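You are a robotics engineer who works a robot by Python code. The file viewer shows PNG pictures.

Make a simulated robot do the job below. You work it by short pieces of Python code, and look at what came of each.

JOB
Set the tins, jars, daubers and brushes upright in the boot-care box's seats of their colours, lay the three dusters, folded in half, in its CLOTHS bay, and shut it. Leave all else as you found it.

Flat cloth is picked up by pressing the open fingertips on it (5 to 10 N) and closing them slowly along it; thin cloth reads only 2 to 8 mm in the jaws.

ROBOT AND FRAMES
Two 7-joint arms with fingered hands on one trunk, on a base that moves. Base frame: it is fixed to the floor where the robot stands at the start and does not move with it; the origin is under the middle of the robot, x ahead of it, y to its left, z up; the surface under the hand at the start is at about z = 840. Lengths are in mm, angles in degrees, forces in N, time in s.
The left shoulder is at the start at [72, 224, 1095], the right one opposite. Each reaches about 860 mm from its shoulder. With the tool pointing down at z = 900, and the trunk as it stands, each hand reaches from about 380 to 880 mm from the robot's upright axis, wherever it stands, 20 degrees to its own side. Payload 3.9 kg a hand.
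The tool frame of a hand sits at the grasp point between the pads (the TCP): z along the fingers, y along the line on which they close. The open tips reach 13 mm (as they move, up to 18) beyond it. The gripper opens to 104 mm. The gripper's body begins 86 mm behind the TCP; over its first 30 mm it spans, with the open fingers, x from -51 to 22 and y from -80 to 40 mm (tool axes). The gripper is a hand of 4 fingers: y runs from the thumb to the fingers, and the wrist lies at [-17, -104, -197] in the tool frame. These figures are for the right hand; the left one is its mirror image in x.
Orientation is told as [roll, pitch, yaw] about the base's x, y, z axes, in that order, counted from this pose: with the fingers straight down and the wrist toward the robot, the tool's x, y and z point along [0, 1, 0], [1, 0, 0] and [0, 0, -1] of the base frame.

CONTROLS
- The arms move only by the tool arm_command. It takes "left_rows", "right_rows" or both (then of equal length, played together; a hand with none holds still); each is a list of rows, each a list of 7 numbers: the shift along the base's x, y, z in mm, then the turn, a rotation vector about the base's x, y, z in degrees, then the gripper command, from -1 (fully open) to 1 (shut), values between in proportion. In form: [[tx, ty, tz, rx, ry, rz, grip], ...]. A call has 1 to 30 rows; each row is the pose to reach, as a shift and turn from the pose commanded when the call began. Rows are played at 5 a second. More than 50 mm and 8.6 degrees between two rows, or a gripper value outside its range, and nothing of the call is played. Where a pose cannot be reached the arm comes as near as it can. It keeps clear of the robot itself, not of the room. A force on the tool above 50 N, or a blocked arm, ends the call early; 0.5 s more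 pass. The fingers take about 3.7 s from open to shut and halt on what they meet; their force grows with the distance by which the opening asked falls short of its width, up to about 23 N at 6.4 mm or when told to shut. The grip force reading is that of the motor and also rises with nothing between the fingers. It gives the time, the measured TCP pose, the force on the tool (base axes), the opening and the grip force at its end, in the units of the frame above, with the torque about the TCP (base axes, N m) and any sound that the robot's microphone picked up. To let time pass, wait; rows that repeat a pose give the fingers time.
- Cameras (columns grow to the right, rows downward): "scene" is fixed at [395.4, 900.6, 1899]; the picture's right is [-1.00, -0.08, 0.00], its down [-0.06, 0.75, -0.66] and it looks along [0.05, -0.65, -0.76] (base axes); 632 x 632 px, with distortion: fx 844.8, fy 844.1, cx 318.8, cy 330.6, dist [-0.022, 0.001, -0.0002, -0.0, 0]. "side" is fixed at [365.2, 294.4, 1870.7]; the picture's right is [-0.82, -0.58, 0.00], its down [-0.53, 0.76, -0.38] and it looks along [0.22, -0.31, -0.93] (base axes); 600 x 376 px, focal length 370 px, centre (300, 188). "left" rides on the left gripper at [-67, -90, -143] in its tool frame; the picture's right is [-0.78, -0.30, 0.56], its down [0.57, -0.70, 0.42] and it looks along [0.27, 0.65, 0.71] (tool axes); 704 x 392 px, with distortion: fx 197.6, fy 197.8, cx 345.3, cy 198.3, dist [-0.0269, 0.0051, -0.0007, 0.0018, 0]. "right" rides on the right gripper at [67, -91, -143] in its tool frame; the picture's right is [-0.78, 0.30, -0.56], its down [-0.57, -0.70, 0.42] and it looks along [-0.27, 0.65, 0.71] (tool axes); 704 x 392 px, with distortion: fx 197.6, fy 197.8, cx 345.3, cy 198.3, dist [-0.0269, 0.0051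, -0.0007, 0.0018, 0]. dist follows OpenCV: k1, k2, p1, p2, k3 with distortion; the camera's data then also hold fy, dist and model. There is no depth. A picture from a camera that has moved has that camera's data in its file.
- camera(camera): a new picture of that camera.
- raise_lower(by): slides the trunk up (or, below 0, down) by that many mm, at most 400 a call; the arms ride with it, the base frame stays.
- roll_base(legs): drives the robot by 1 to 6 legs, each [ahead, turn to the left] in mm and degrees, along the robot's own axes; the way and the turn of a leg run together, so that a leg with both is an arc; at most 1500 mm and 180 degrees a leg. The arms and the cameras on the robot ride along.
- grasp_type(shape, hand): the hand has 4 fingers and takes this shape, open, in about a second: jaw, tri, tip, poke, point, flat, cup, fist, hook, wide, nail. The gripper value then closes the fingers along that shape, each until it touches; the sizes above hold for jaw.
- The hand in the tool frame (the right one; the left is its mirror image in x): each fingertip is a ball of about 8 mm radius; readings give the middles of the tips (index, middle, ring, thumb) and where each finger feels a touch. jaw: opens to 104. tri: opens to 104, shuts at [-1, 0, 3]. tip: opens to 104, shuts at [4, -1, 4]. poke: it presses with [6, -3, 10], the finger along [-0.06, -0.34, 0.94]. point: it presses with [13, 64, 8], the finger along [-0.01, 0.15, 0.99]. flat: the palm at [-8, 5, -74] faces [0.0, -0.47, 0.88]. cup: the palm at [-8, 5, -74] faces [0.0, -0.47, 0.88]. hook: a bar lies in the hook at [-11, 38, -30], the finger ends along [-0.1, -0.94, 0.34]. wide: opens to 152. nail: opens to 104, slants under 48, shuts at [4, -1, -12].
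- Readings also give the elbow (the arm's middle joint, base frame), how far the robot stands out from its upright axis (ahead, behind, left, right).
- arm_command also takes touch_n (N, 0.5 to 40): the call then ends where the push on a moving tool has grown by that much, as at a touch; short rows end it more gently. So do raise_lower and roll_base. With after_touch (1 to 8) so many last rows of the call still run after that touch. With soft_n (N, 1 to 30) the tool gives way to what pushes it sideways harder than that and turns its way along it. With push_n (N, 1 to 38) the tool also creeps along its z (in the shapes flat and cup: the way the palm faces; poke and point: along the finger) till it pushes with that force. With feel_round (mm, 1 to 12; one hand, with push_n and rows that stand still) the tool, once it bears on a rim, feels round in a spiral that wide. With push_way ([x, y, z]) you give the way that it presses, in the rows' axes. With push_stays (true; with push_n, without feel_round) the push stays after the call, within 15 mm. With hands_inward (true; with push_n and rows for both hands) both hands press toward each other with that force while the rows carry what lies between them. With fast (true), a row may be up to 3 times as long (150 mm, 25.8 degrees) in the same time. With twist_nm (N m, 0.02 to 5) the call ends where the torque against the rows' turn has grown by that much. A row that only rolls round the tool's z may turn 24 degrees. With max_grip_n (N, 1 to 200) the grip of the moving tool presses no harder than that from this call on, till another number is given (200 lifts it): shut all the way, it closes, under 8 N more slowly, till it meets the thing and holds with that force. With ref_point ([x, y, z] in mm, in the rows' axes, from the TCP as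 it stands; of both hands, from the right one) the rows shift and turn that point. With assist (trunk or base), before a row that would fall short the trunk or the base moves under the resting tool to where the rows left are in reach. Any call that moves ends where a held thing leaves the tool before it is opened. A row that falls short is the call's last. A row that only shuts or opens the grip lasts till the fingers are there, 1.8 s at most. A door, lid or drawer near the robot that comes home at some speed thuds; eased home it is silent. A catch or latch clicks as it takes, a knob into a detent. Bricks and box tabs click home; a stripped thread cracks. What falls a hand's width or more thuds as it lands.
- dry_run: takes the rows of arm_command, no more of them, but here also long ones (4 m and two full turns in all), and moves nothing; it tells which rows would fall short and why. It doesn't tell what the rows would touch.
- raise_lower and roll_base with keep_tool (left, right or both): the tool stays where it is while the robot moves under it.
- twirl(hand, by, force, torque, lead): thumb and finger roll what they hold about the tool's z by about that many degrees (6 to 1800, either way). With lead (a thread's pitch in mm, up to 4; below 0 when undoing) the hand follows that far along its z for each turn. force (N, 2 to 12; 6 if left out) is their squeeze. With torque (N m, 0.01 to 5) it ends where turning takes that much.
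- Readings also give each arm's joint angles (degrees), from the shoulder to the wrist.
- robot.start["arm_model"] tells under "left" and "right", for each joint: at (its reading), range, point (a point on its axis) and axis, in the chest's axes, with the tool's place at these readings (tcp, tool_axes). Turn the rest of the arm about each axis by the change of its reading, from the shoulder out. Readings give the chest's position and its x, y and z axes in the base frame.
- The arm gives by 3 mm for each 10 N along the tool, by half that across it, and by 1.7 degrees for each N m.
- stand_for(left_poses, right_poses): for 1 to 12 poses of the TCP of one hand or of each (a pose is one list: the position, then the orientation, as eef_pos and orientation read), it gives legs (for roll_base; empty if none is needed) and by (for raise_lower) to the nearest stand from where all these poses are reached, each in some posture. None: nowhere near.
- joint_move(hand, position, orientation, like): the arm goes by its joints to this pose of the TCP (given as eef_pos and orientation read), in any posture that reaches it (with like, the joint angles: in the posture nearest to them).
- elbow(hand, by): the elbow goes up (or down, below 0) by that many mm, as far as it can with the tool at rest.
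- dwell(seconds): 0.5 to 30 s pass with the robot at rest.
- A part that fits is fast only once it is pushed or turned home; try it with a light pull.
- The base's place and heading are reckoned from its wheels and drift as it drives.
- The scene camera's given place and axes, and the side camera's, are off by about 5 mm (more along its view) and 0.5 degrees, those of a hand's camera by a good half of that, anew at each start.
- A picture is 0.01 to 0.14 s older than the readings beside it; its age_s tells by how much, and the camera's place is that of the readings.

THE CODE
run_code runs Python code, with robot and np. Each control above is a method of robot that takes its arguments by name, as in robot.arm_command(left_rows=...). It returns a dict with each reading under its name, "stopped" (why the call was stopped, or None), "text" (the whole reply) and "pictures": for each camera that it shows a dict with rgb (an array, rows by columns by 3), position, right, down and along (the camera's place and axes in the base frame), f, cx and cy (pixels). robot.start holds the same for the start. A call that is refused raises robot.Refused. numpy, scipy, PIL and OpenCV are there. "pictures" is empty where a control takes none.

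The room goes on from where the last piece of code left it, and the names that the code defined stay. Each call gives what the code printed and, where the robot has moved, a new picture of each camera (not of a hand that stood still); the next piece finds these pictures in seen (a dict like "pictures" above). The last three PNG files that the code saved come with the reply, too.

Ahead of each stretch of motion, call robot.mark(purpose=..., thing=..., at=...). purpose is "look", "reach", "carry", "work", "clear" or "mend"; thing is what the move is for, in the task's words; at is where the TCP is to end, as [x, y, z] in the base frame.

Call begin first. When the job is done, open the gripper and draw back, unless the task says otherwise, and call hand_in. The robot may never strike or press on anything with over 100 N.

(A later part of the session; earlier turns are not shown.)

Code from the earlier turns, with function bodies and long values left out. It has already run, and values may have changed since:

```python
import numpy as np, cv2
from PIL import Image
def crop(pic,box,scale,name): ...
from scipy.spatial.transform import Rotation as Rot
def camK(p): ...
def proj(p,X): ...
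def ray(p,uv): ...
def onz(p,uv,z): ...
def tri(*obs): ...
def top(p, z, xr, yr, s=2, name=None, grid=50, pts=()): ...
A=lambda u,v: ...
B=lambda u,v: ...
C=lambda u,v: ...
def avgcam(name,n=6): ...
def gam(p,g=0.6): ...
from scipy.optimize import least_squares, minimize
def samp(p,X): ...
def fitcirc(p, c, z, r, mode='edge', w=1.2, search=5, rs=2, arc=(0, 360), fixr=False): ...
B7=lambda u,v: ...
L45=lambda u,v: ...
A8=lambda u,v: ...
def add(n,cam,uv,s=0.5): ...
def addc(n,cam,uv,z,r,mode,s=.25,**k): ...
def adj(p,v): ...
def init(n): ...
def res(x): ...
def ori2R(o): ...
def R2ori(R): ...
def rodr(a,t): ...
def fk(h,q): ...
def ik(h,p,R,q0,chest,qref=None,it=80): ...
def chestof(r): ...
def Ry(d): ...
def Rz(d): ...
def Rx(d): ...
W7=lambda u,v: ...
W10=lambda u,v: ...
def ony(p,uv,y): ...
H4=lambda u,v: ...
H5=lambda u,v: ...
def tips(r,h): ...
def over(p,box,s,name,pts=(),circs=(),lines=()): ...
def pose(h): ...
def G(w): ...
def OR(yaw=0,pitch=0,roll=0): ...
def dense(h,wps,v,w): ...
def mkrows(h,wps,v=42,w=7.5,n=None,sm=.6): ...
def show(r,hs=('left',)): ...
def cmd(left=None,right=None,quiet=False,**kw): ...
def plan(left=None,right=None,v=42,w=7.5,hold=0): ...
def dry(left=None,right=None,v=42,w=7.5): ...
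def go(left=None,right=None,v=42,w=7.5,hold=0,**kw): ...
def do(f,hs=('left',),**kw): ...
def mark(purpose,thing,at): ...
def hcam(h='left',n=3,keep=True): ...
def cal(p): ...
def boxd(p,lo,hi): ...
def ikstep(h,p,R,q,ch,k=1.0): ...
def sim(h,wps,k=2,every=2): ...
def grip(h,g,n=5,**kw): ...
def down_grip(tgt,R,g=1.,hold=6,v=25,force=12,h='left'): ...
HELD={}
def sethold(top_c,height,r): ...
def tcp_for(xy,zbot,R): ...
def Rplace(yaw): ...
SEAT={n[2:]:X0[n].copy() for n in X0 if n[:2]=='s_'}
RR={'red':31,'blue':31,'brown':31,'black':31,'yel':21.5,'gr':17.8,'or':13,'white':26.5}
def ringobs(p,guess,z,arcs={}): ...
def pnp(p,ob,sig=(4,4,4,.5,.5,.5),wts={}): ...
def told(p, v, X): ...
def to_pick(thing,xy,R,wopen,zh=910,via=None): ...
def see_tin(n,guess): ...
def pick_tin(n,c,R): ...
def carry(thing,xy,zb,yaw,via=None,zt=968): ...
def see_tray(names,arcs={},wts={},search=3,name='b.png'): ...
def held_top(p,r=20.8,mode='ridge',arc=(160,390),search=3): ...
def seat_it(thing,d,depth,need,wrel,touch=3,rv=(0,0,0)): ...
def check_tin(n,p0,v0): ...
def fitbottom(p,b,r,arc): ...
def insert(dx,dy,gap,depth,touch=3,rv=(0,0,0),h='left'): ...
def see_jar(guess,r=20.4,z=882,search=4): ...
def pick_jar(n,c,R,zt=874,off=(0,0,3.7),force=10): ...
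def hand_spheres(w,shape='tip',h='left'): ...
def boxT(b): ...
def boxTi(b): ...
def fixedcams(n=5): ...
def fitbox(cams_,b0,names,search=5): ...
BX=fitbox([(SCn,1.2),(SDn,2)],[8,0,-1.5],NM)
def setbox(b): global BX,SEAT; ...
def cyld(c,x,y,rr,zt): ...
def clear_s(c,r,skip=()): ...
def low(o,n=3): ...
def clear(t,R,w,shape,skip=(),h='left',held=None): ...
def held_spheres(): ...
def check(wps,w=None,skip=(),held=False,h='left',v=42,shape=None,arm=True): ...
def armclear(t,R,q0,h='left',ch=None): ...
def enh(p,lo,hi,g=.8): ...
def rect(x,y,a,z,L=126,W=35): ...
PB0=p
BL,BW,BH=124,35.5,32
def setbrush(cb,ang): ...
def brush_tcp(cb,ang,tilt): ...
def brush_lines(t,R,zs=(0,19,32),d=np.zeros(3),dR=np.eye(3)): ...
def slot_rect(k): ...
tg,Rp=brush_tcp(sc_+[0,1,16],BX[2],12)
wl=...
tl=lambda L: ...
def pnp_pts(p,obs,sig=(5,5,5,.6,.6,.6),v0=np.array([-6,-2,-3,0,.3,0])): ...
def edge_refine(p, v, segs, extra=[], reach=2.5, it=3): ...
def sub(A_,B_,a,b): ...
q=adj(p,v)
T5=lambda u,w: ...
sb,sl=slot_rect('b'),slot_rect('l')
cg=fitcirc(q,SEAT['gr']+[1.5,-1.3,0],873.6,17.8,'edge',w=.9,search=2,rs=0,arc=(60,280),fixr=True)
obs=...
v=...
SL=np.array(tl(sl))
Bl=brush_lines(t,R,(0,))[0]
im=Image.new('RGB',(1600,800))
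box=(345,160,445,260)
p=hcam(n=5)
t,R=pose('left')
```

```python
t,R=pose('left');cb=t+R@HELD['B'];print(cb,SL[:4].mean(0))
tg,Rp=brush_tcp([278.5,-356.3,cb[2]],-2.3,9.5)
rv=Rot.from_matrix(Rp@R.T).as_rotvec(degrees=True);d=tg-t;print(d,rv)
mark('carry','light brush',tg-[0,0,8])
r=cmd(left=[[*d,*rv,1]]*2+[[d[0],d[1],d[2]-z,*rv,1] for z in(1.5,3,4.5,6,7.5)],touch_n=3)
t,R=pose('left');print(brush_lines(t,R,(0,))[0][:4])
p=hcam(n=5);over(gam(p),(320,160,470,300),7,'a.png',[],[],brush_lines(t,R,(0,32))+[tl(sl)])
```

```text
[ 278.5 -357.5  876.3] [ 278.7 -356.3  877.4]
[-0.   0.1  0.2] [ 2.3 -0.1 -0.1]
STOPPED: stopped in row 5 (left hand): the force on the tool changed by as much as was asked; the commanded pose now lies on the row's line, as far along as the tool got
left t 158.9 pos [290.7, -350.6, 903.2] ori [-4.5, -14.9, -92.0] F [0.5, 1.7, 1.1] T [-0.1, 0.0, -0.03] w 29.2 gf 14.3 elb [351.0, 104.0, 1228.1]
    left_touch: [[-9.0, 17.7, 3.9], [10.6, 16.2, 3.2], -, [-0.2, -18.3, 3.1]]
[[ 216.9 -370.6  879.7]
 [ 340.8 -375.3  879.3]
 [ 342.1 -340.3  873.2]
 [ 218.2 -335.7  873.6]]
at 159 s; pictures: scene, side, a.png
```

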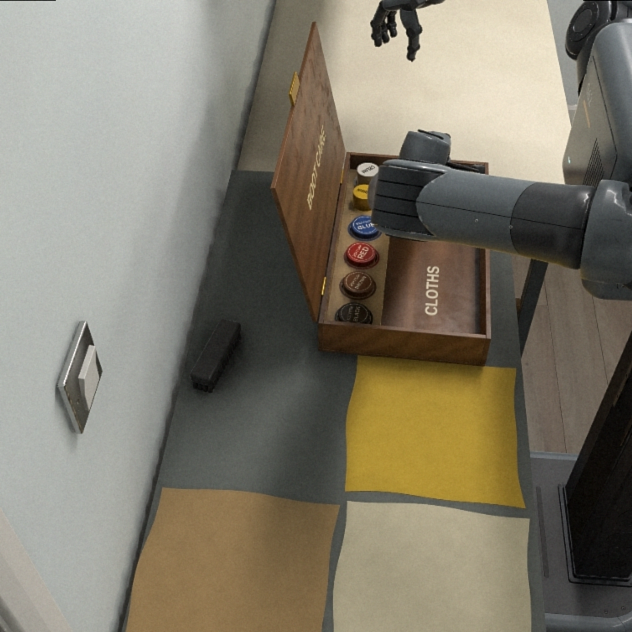

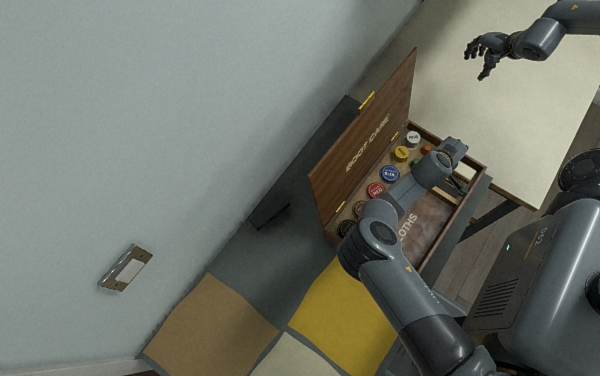

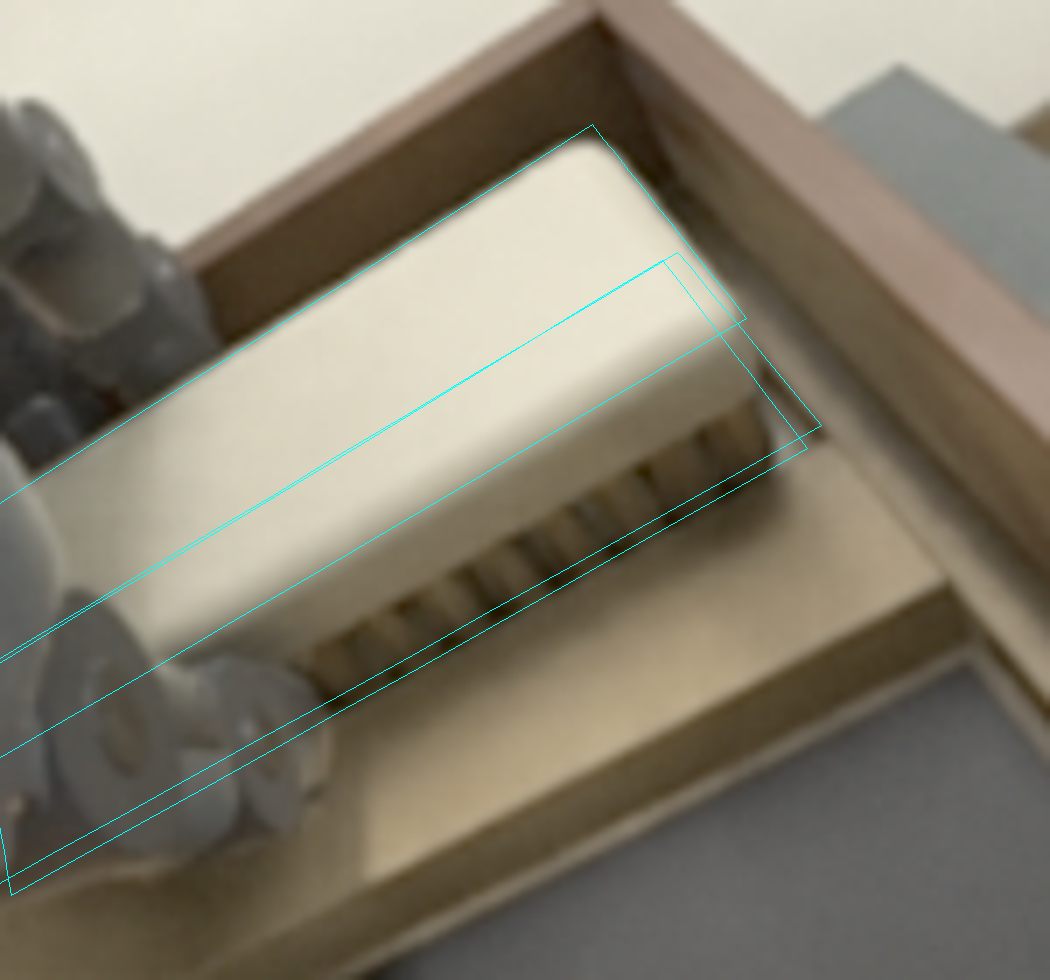

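```python
SCn,SDn=fixedcams(5)
NM=[('black',886.5,20.8,'ridge'),('brown',886.5,20.8,'ridge'),('blue',886.5,20.8,'ridge'),('red',886.5,20.8,'ridge')]
b1=fitbox([(SDn,2)],BX,NM)
q=adj(p,v);cg=fitcirc(q,SEAT['gr'],873.6,17.8,'edge',w=.9,search=3,rs=0,arc=(60,280),fixr=True);print(cg[0]-SEAT['gr'])
v2=edge_refine(p,v,[sub(sb[0],sb[1],.05,.95),sub(sb[3],sb[2],.05,.6),sub(sb[0],sb[3],.1,.9),sub(sb[1],sb[2],.1,.7)],[(SEAT['gr'],cg[1],.3)],reach=3.5)
SL=np.array([told(p,v2,x) for x in sl]);print(SL[:4],'centre',SL[:4].mean(0),'angle',np.degrees(np.arctan2(*(SL[1]-SL[0])[[1,0]])))
top(gam(adj(p,v2)),873.6,(180,400),(-420,-240),5,'b.png',grid=0,pts=list(sl[:4,:2])+list(sb[:4,:2])+[(*SEAT[n][:2],RR[n]) for n in RR])
W_=[told(p,v2,x) for x in boxT(BX)([[196,-397,910],[400,-397,910]])];print(W_)
over(gam(p),(280,140,470,300),6,'a.png',[],[],brush_lines(t,R,(0,32))+[SL,W_])
OFF=SL[:4].mean(0)-sl[:4].mean(0)
print(clear(t,R,30,'tri'))
for tilt,dep in((14,4),(16,5),(18,6)):
    tg,Rp=brush_tcp(SL[:4].mean(0)+[0,-.3,-dep],-2.3,tilt);print(tilt,clear(tg,Rp,30,'tri'),clear(tg+[0,1,0],Rp,39,'tri'))
```

```text
black [416.7 -11.8  21.1] 3.7
brown [414.5 -83.5  20.4] 4.7
blue [ 408.2 -225.4   21.4] 10.1
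red [ 412.6 -155.1   21.3] 6.6
box [8.96, 8.43, -2.25] [ 0.5 -0.1 -0.3  0.2  0.7 -0.7 -1.   0.5]
[  -0.8    2.8 -855.8]
v [-8.83, -1.65, -3.62, 0.24, -0.07, -0.39] res mm [ 0.1 -0.  -0.  -0.  -0.  -0.1  0.   0. ]
[[ 215.8 -332.7  877.7]
 [ 343.2 -337.4  877.6]
 [ 341.7 -375.9  877.7]
 [ 214.3 -371.2  877.9]] centre [ 278.8 -354.3  877.7] angle -2.113826037950104
[array([ 206.4, -385.2,  914.3]), array([ 410.2, -392.7,  914.1])]
{'right': 2.5, 'tray2': 8.2, 'od': 34.0}
14 {'tray2': 3.6, 'right': 5.9, 'od': 32.8} {'tray2': 2.1, 'right': 3.3, 'od': 32.8}
16 {'tray2': 1.6, 'right': 7.3, 'od': 32.1} {'tray2': -0.0, 'right': 4.7, 'od': 32.1}
18 {'tray2': -0.4, 'right': 8.8, 'od': 31.5} {'tray2': -2.2, 'right': 6.2, 'table': 31.4}
at 159 s; pictures: b.png, a.png
```

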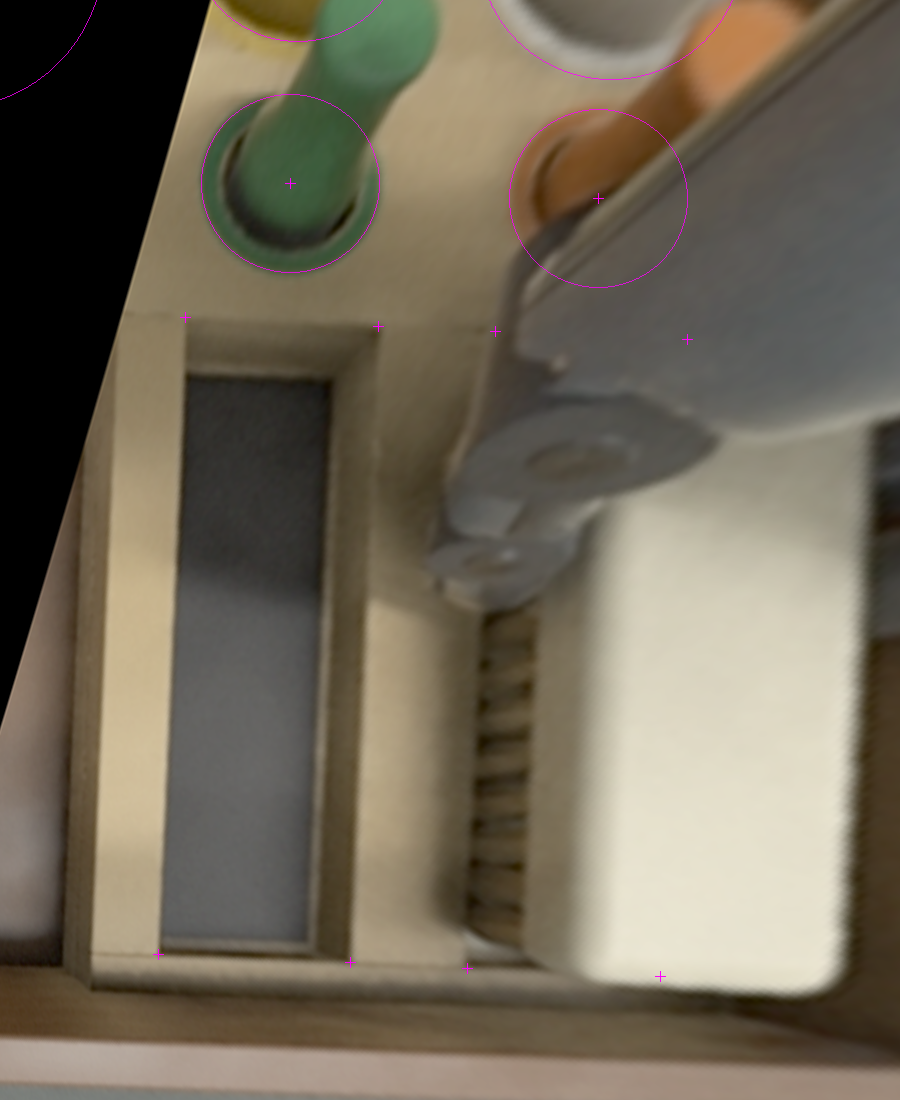

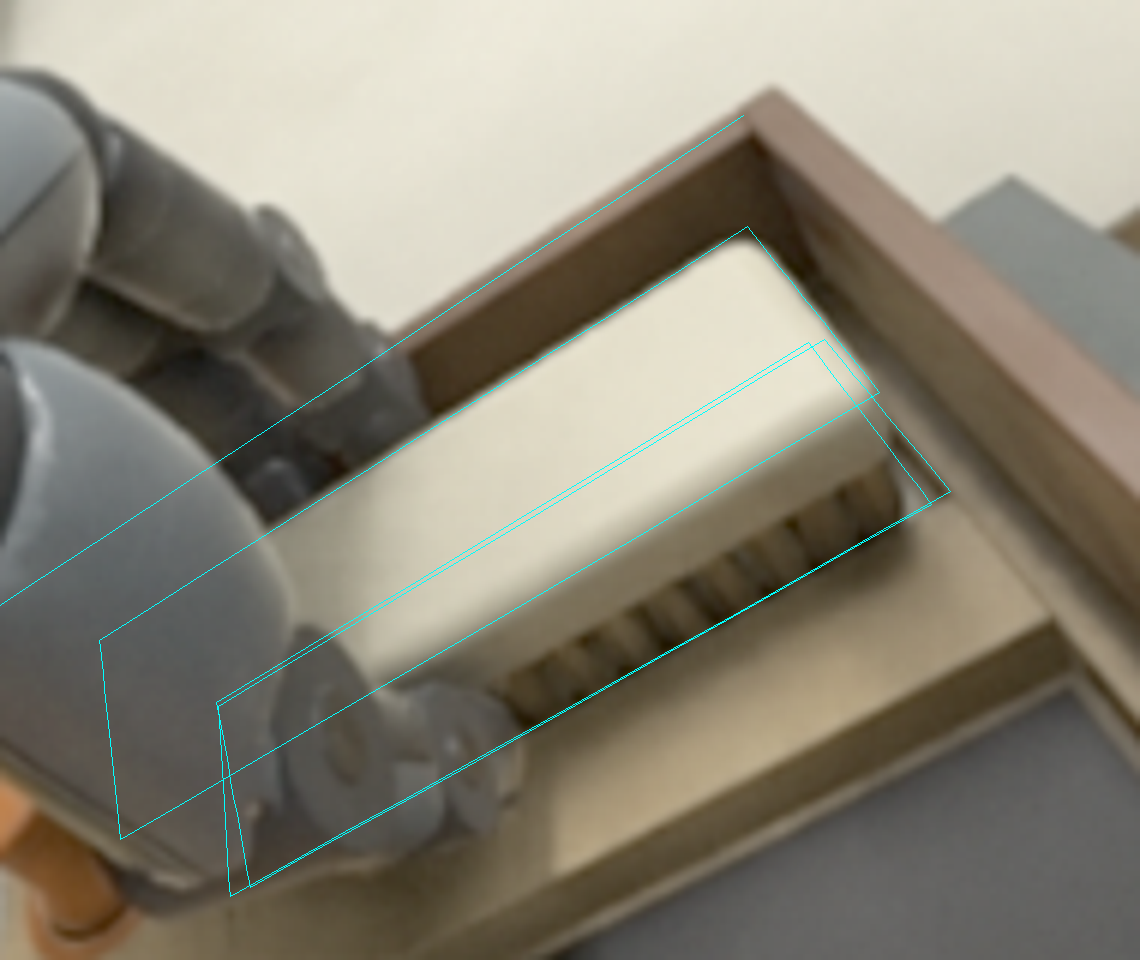

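```python
t,R=pose('left');cb=t+R@HELD['B'];goal=np.array([278.7,-354.7,873.4]);rows=[]
for f,fz in((.2,0),(.4,0),(.6,0),(.8,.1),(1,.3),(1,.65),(1,1)):
    c_=cb+(goal-cb)*[f,f,fz];tg,Rp=brush_tcp(c_,-2.15,10+6*f);rows.append([*(tg-t),*Rot.from_matrix(Rp@R.T).as_rotvec(degrees=True),1])
print(np.array(rows))
mark('mend','light brush',tg)
r=cmd(left=rows,touch_n=4)
t,R=pose('left');print(brush_lines(t,R,(0,))[0][:4])
p=hcam(n=5);over(gam(p),(280,140,470,300),6,'a.png',[],[],brush_lines(t,R,(0,32))+[SL,W_])
```

```text
[[-0.2  0.7 -0.1 -1.2 -0.1  0.   1. ]
 [-0.4  1.4 -0.2 -2.4 -0.1  0.   1. ]
 [-0.5  2.1 -0.4 -3.6 -0.   0.   1. ]
 [-0.7  2.9 -0.8 -4.8  0.   0.   1. ]
 [-0.8  3.6 -1.6 -6.   0.   0.   1. ]
 [-0.8  3.6 -2.6 -6.   0.   0.   1. ]
 [-0.8  3.6 -3.7 -6.   0.   0.   1. ]]
left t 161.0 pos [289.0, -348.3, 899.6] ori [-4.1, -20.3, -92.5] F [-0.1, -0.5, -0.1] T [-0.01, -0.02, -0.05] w 29.9 gf 13.7 elb [350.0, 133.1, 1184.1]
    left_touch: [[-8.6, 17.3, 3.3], [10.8, 16.1, 3.0], -, [0.6, -19.4, 3.4]]
[[ 215.2 -370.   877.9]
 [ 339.  -375.4  878.3]
 [ 340.6 -341.3  868.9]
 [ 216.7 -335.8  868.4]]
at 161 s; pictures: scene, left, side, a.png
```

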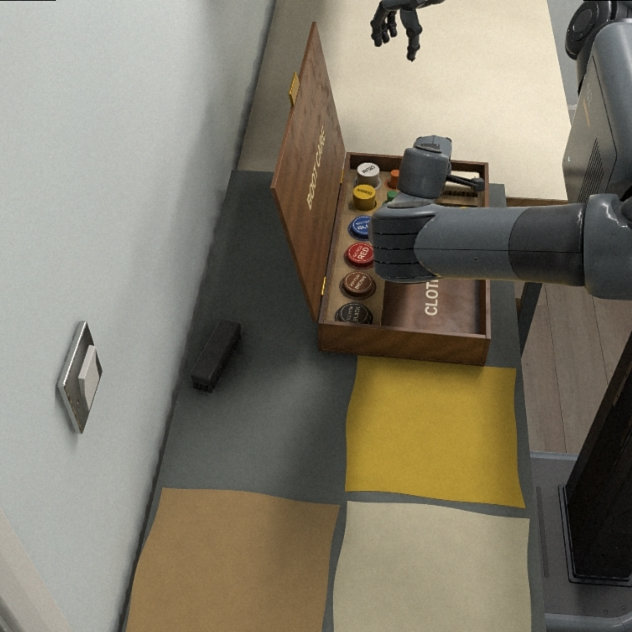

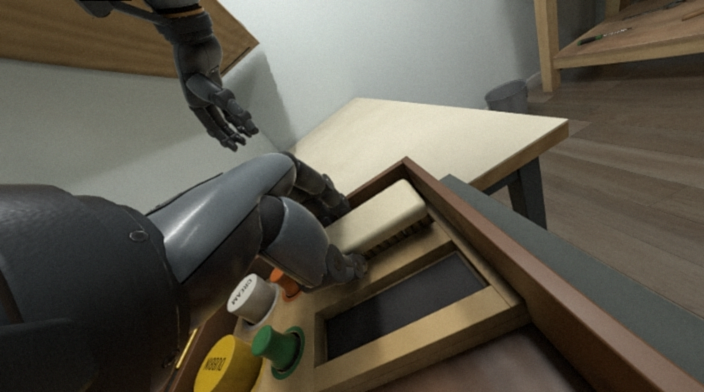

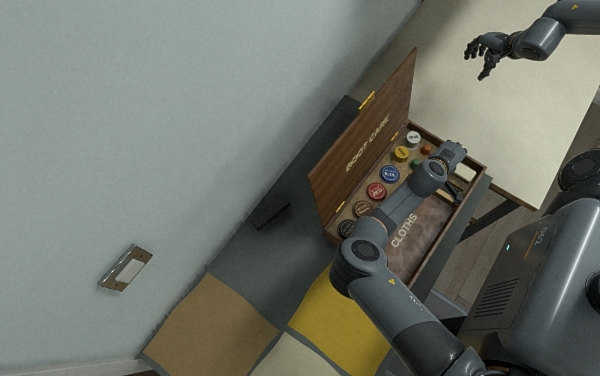

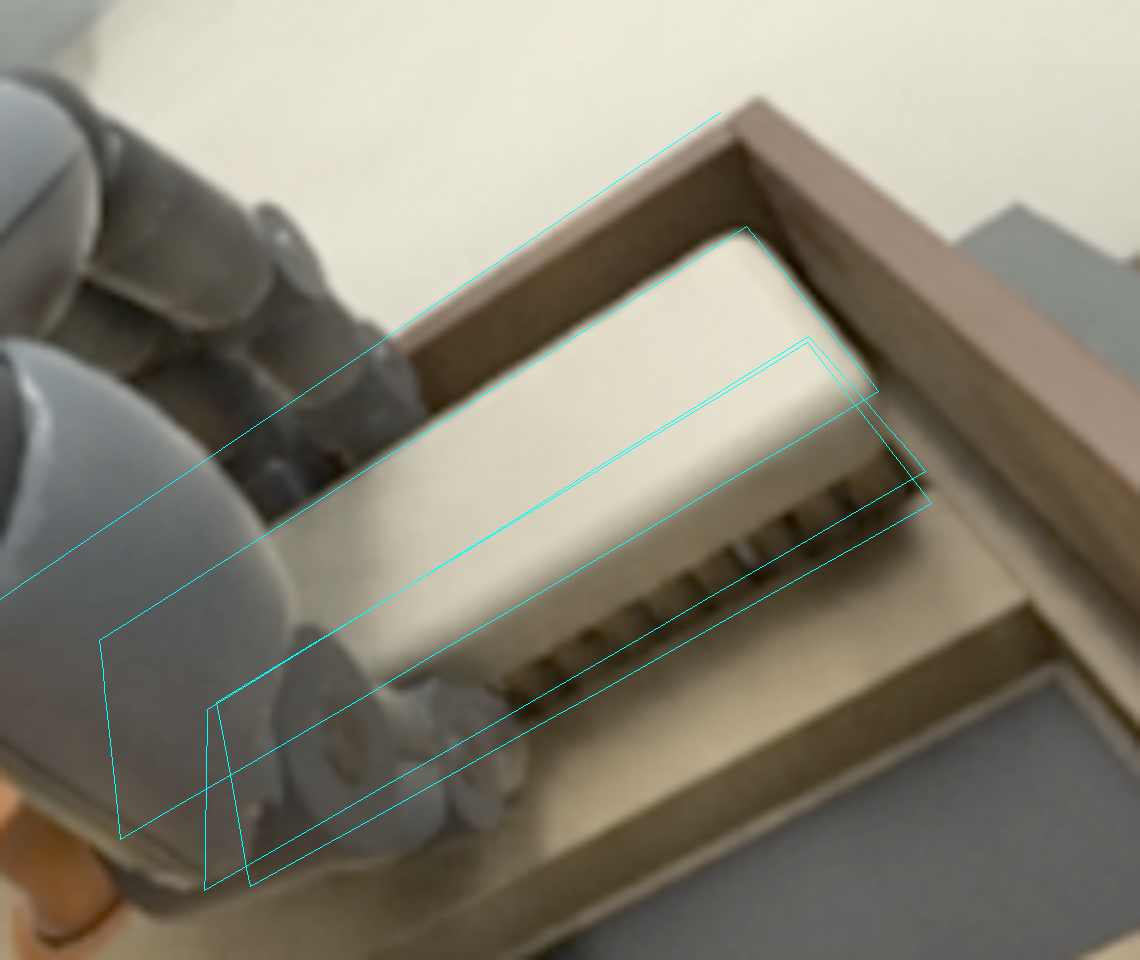

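```python
def refit_slot(p,v,which=sl,segs=None,reach=3.5):
    q=adj(p,v);cg=fitcirc(q,SEAT['gr'],873.6,17.8,'edge',w=.9,search=3,rs=0,arc=(60,280),fixr=True)
    v2=edge_refine(p,v,segs or [sub(sb[0],sb[1],.05,.95),sub(sb[3],sb[2],.05,.6),sub(sb[0],sb[3],.1,.9),sub(sb[1],sb[2],.1,.7)],[(SEAT['gr'],cg[1],.3)],reach=reach)
    SL=np.array([told(p,v2,x) for x in which]);print(SL[:4],'centre',SL[:4].mean(0),'angle',np.degrees(np.arctan2(*(SL[1]-SL[0])[[1,0]])))
    top(gam(adj(p,v2)),873.6,(180,400),(-420,-240),5,'b.png',grid=0,pts=list(sl[:4,:2])+list(sb[:4,:2])+[(*SEAT[n][:2],RR[n]) for n in RR])
    return v2,SL
v2,SL=refit_slot(p,v2)
im=Image.new('RGB',(1600,800));box=(365,165,445,245)
im.paste(over(gam(p),box,10,None,[],[],brush_lines(t,R)),(0,0));im.paste(over(gam(PB0,.45),box,10,None,[],[],brush_lines(PB0['tcp'],PB0['R'])),(800,0));im.save('a.png')
```

```text
v [-8.82, -2.16, -2.62, 0.02, 0.02, -0.27] res mm [ 0.1  0.  -0.1 -0.1  0.  -0.1  0.   0. ]
[[ 215.8 -331.6  876.2]
 [ 343.2 -336.5  876.3]
 [ 341.7 -375.   876.3]
 [ 214.3 -370.   876.3]] centre [ 278.8 -353.3  876.3] angle -2.2302007388797898
at 161 s; pictures: b.png, a.png
```

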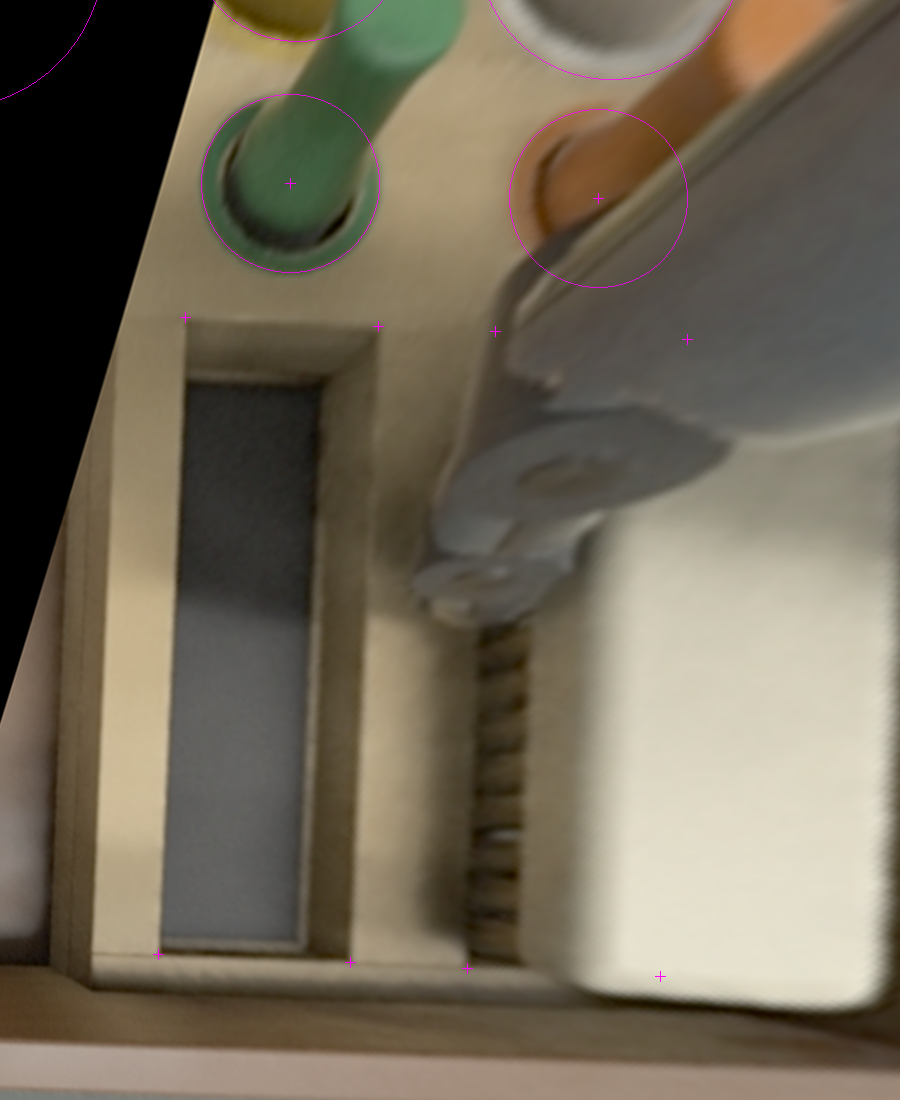

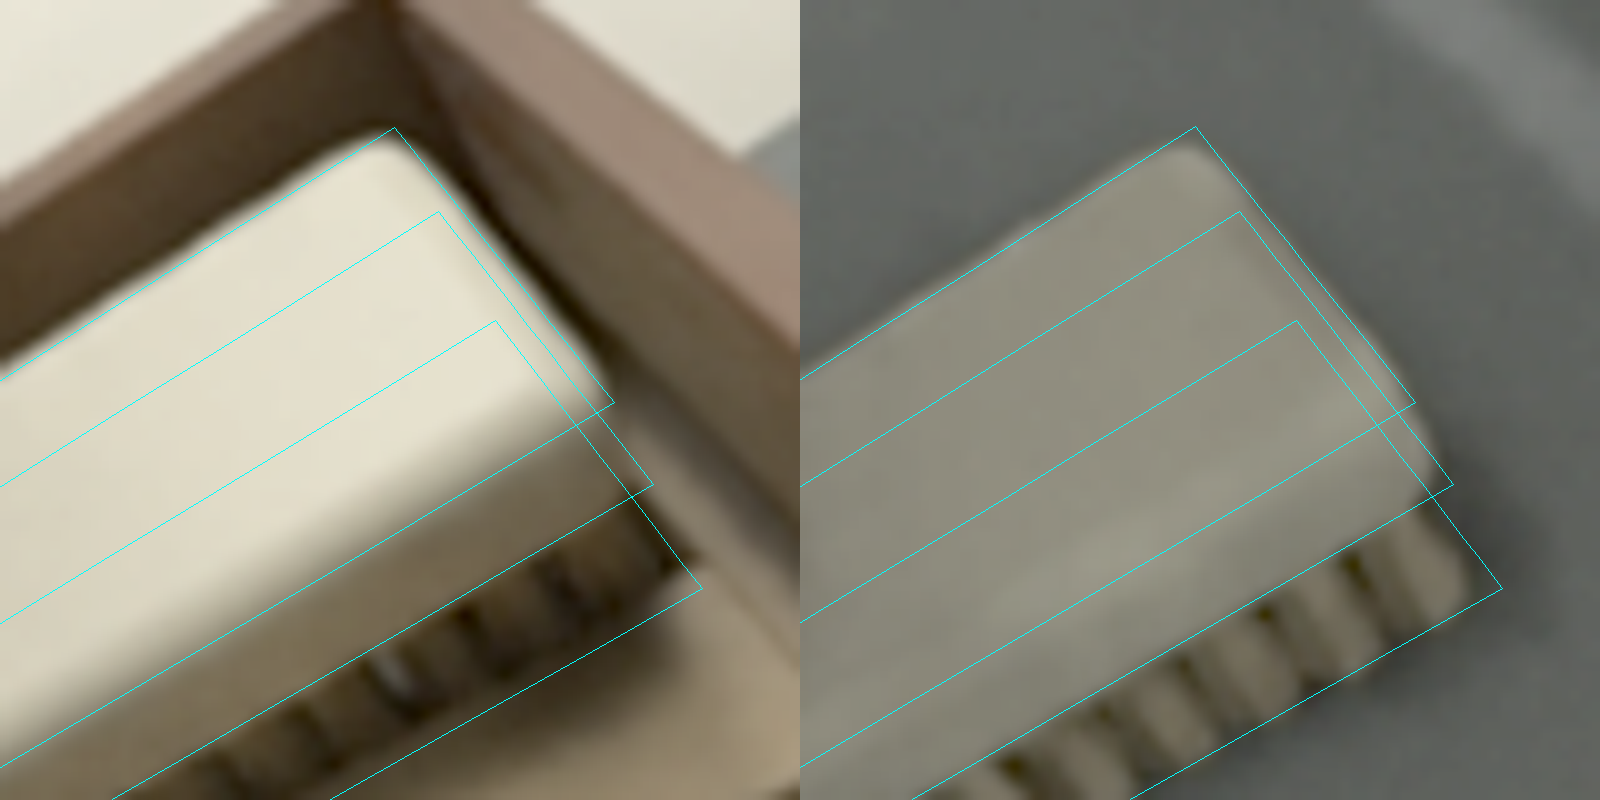

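```python
t,R=pose('left');cb=t+R@HELD['B'];goal=np.array([278.7,-354.3,870.8]);rows=[]
for f,fz in((.5,0),(1,.2),(1,.6),(1,1)):
    c_=cb+(goal-cb)*[f,f,fz];tg,Rp=brush_tcp(c_,-2.25,15.5-1.5*f);rows.append([*(tg-t),*Rot.from_matrix(Rp@R.T).as_rotvec(degrees=True),1])
print(np.array(rows))
mark('carry','light brush',tg)
r=cmd(left=rows,touch_n=4)
t,R=pose('left');print(brush_lines(t,R,(0,))[0][:4])
mark('clear','light brush',t+[0,1,2])
cmd(left=[[0,.3,.3,0,0,0,G(40)],[0,.6,1,0,0,0,G(40)],[0,1,2,0,0,0,G(40)]])
p=hcam(n=5);v2,SL=refit_slot(p,v2)
cs=SL[:4].mean(0);over(gam(p),(280,140,470,300),6,'a.png',[],[],[rect(cs[0],cs[1],-2.25,cs[2]-14+z,BL,BW) for z in(19,32)])
```

```text
[[ 0.5  0.4  0.   0.7  0.2  0.3  1. ]
 [ 0.9  0.7 -0.4  1.4  0.2  0.3  1. ]
 [ 0.9  0.7 -1.4  1.4  0.2  0.3  1. ]
 [ 0.9  0.7 -2.5  1.4  0.2  0.3  1. ]]
STOPPED: stopped in row 4 (left hand): the force on the tool changed by as much as was asked; the commanded pose now lies on the row's line, as far along as the tool got
left t 162.7 pos [289.2, -348.3, 898.1] ori [-4.6, -19.1, -92.3] F [-0.4, -2.6, 0.9] T [-0.06, -0.03, -0.11] w 30.4 gf 13.5 elb [351.0, 128.0, 1191.0]
    left_touch: [[-8.9, 16.0, 2.5], [11.8, 17.3, 5.0], -, [-0.4, -19.0, 2.8]]
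[[ 215.2 -369.6  876.5]
 [ 339.1 -375.   875.9]
 [ 340.6 -340.6  867.2]
 [ 216.7 -335.2  867.8]]
left t 164.6 pos [290.2, -345.8, 900.1] ori [-4.6, -19.0, -92.1] F [0.4, -0.2, 2.1] T [0.04, 0.01, -0.04] w 40.6 gf 0.0 elb [351.9, 130.0, 1194.1]
    left_touch: [-, -, -, [-3.8, -34.0, 13.0]]
v [-10.05, -2.23, -3.59, -0.03, -0.22, -0.15] res mm [ 0.   0.   0.  -0.  -0.  -0.  -0.   0.2]
[[ 216.2 -331.3  877.2]
 [ 343.6 -336.6  876.7]
 [ 342.  -375.   876.7]
 [ 214.7 -369.8  877.2]] centre [ 279.1 -353.2  877. ] angle -2.3474711387349005
at 165 s; pictures: scene, left, side, b.png, a.png
```

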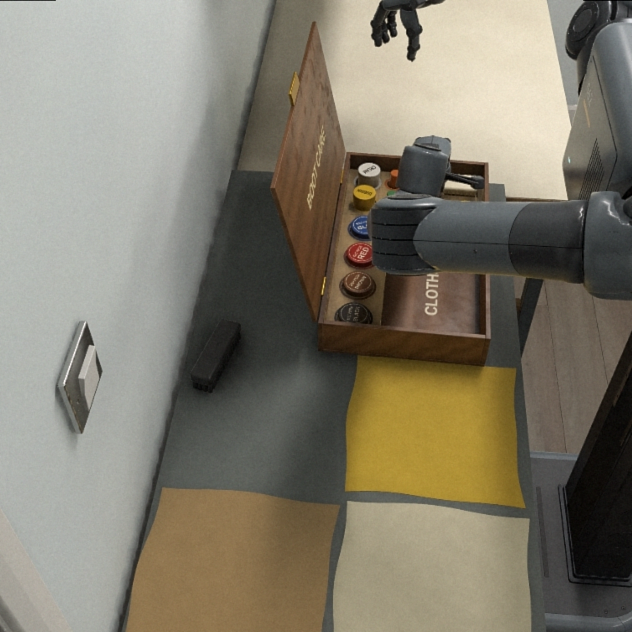

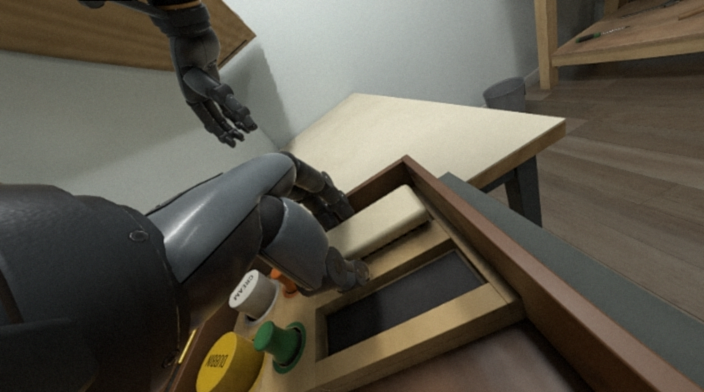

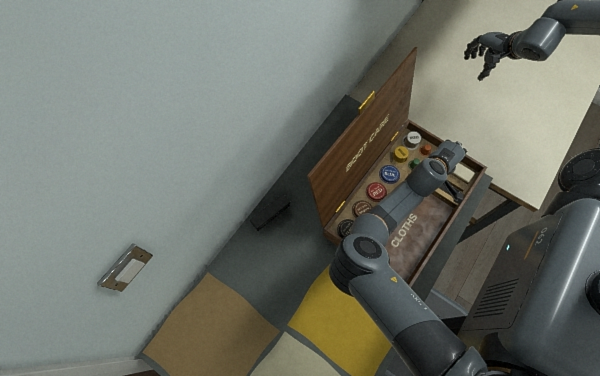

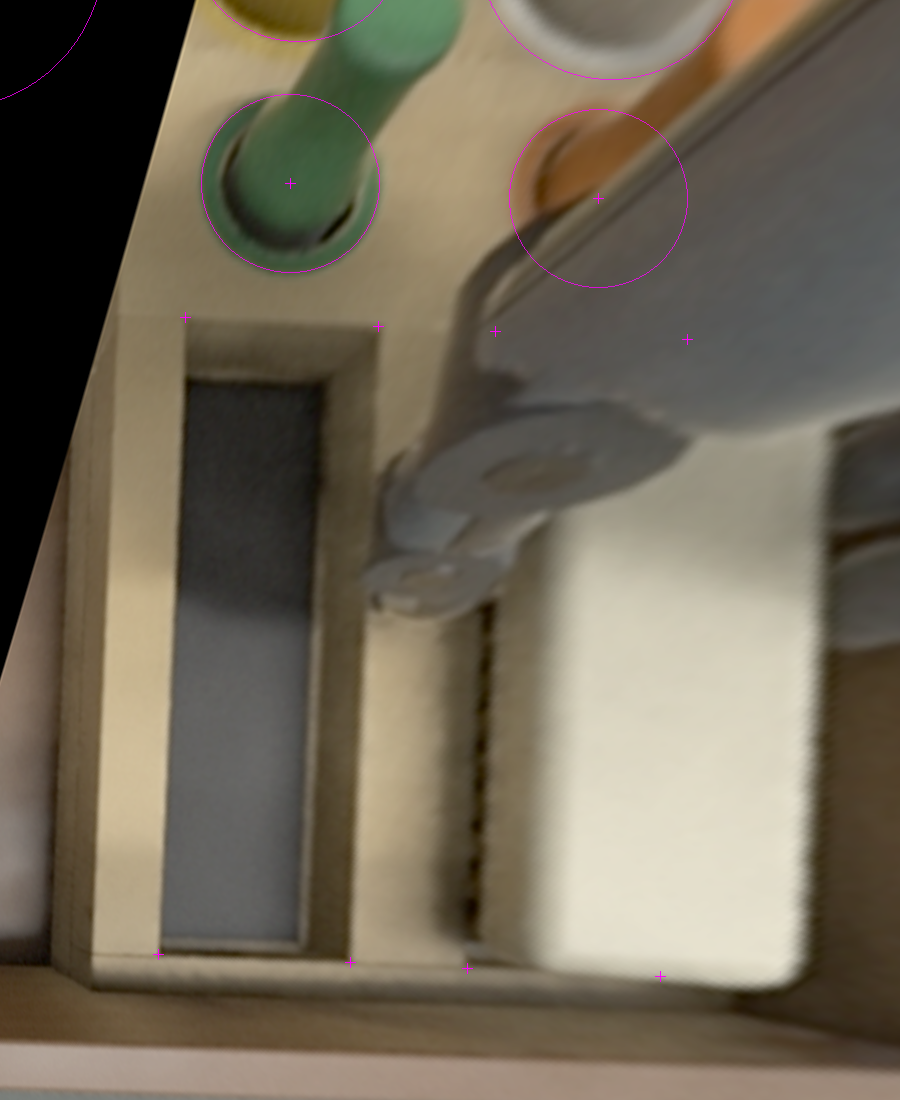

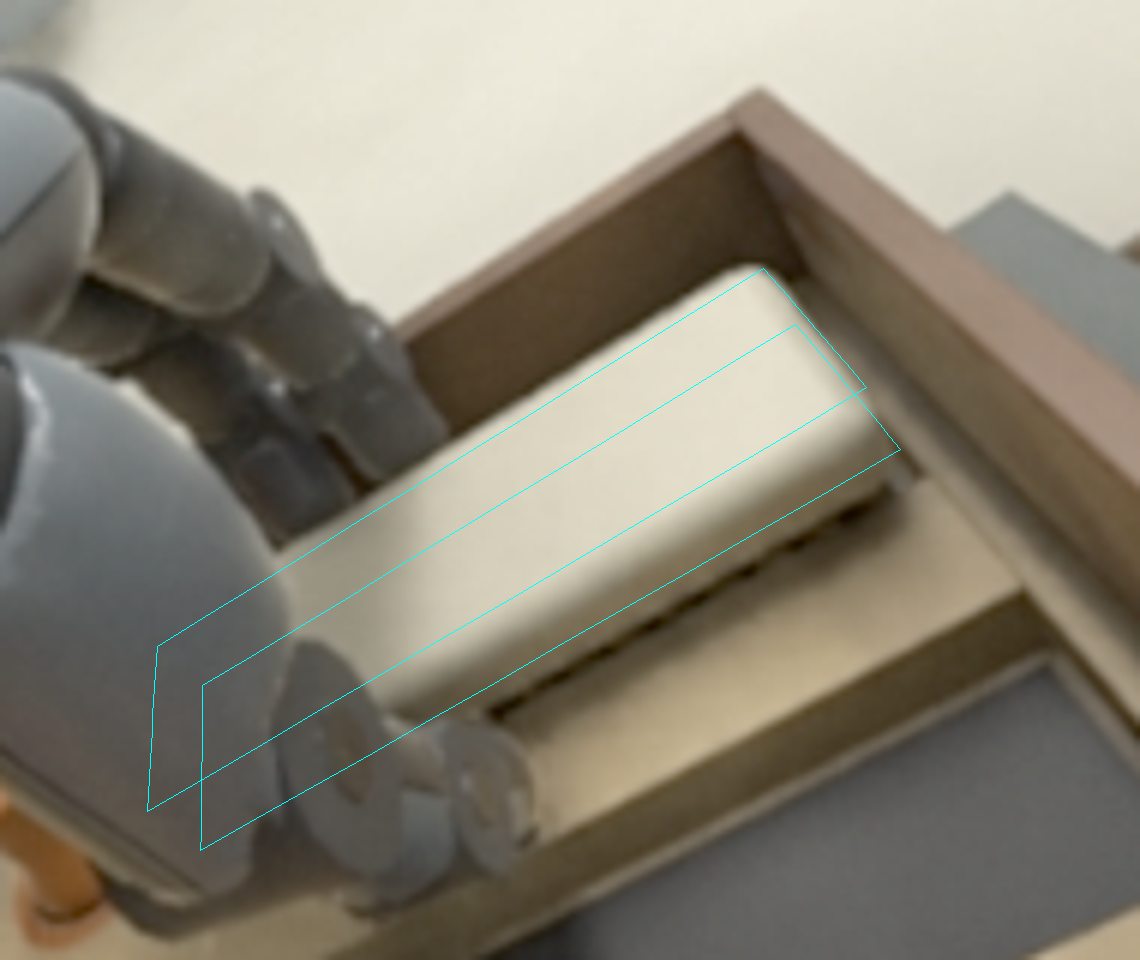

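```python
def bl(cs,tilt,dy,dz,zs=(0,17,32)):
    R=Rz(-2.3)@Rx(-tilt);return [np.array([cs[0]+1.5,cs[1]+dy,cs[2]+dz])+rect(0,0,0,z,BL,BW)@R.T for z in zs]
im=Image.new('RGB',(1600,1100));box=(330,170,450,280)
for i,(tilt,dy,dz) in enumerate([(0,0,-14),(0,0,-15.5),(10,-.5,-11),(20,-1.8,-8)]):
    im.paste(over(gam(p),box,5,None,[],[],bl(cs,tilt,dy,dz,(17,32))),(800*(i%2),550*(i//2)))
im.save('a.png')
t0,R0p=PB0['tcp'],PB0['R']
over(gam(PB0,.45),(330,170,450,280),8,'b.png',[],[],brush_lines(t0,R0p,(0,17,32)))
SCn,SDn=fixedcams(8)
im=Image.new('RGB',(1500,750));im.paste(over(gam(SDn),(425,135,485,195),12,None),(0,0));im.paste(over(gam(SCn),(430,155,500,215),11,None),(730,0));im.save('c.png')
```

```text
at 165 s; pictures: a.png, b.png, c.png
```

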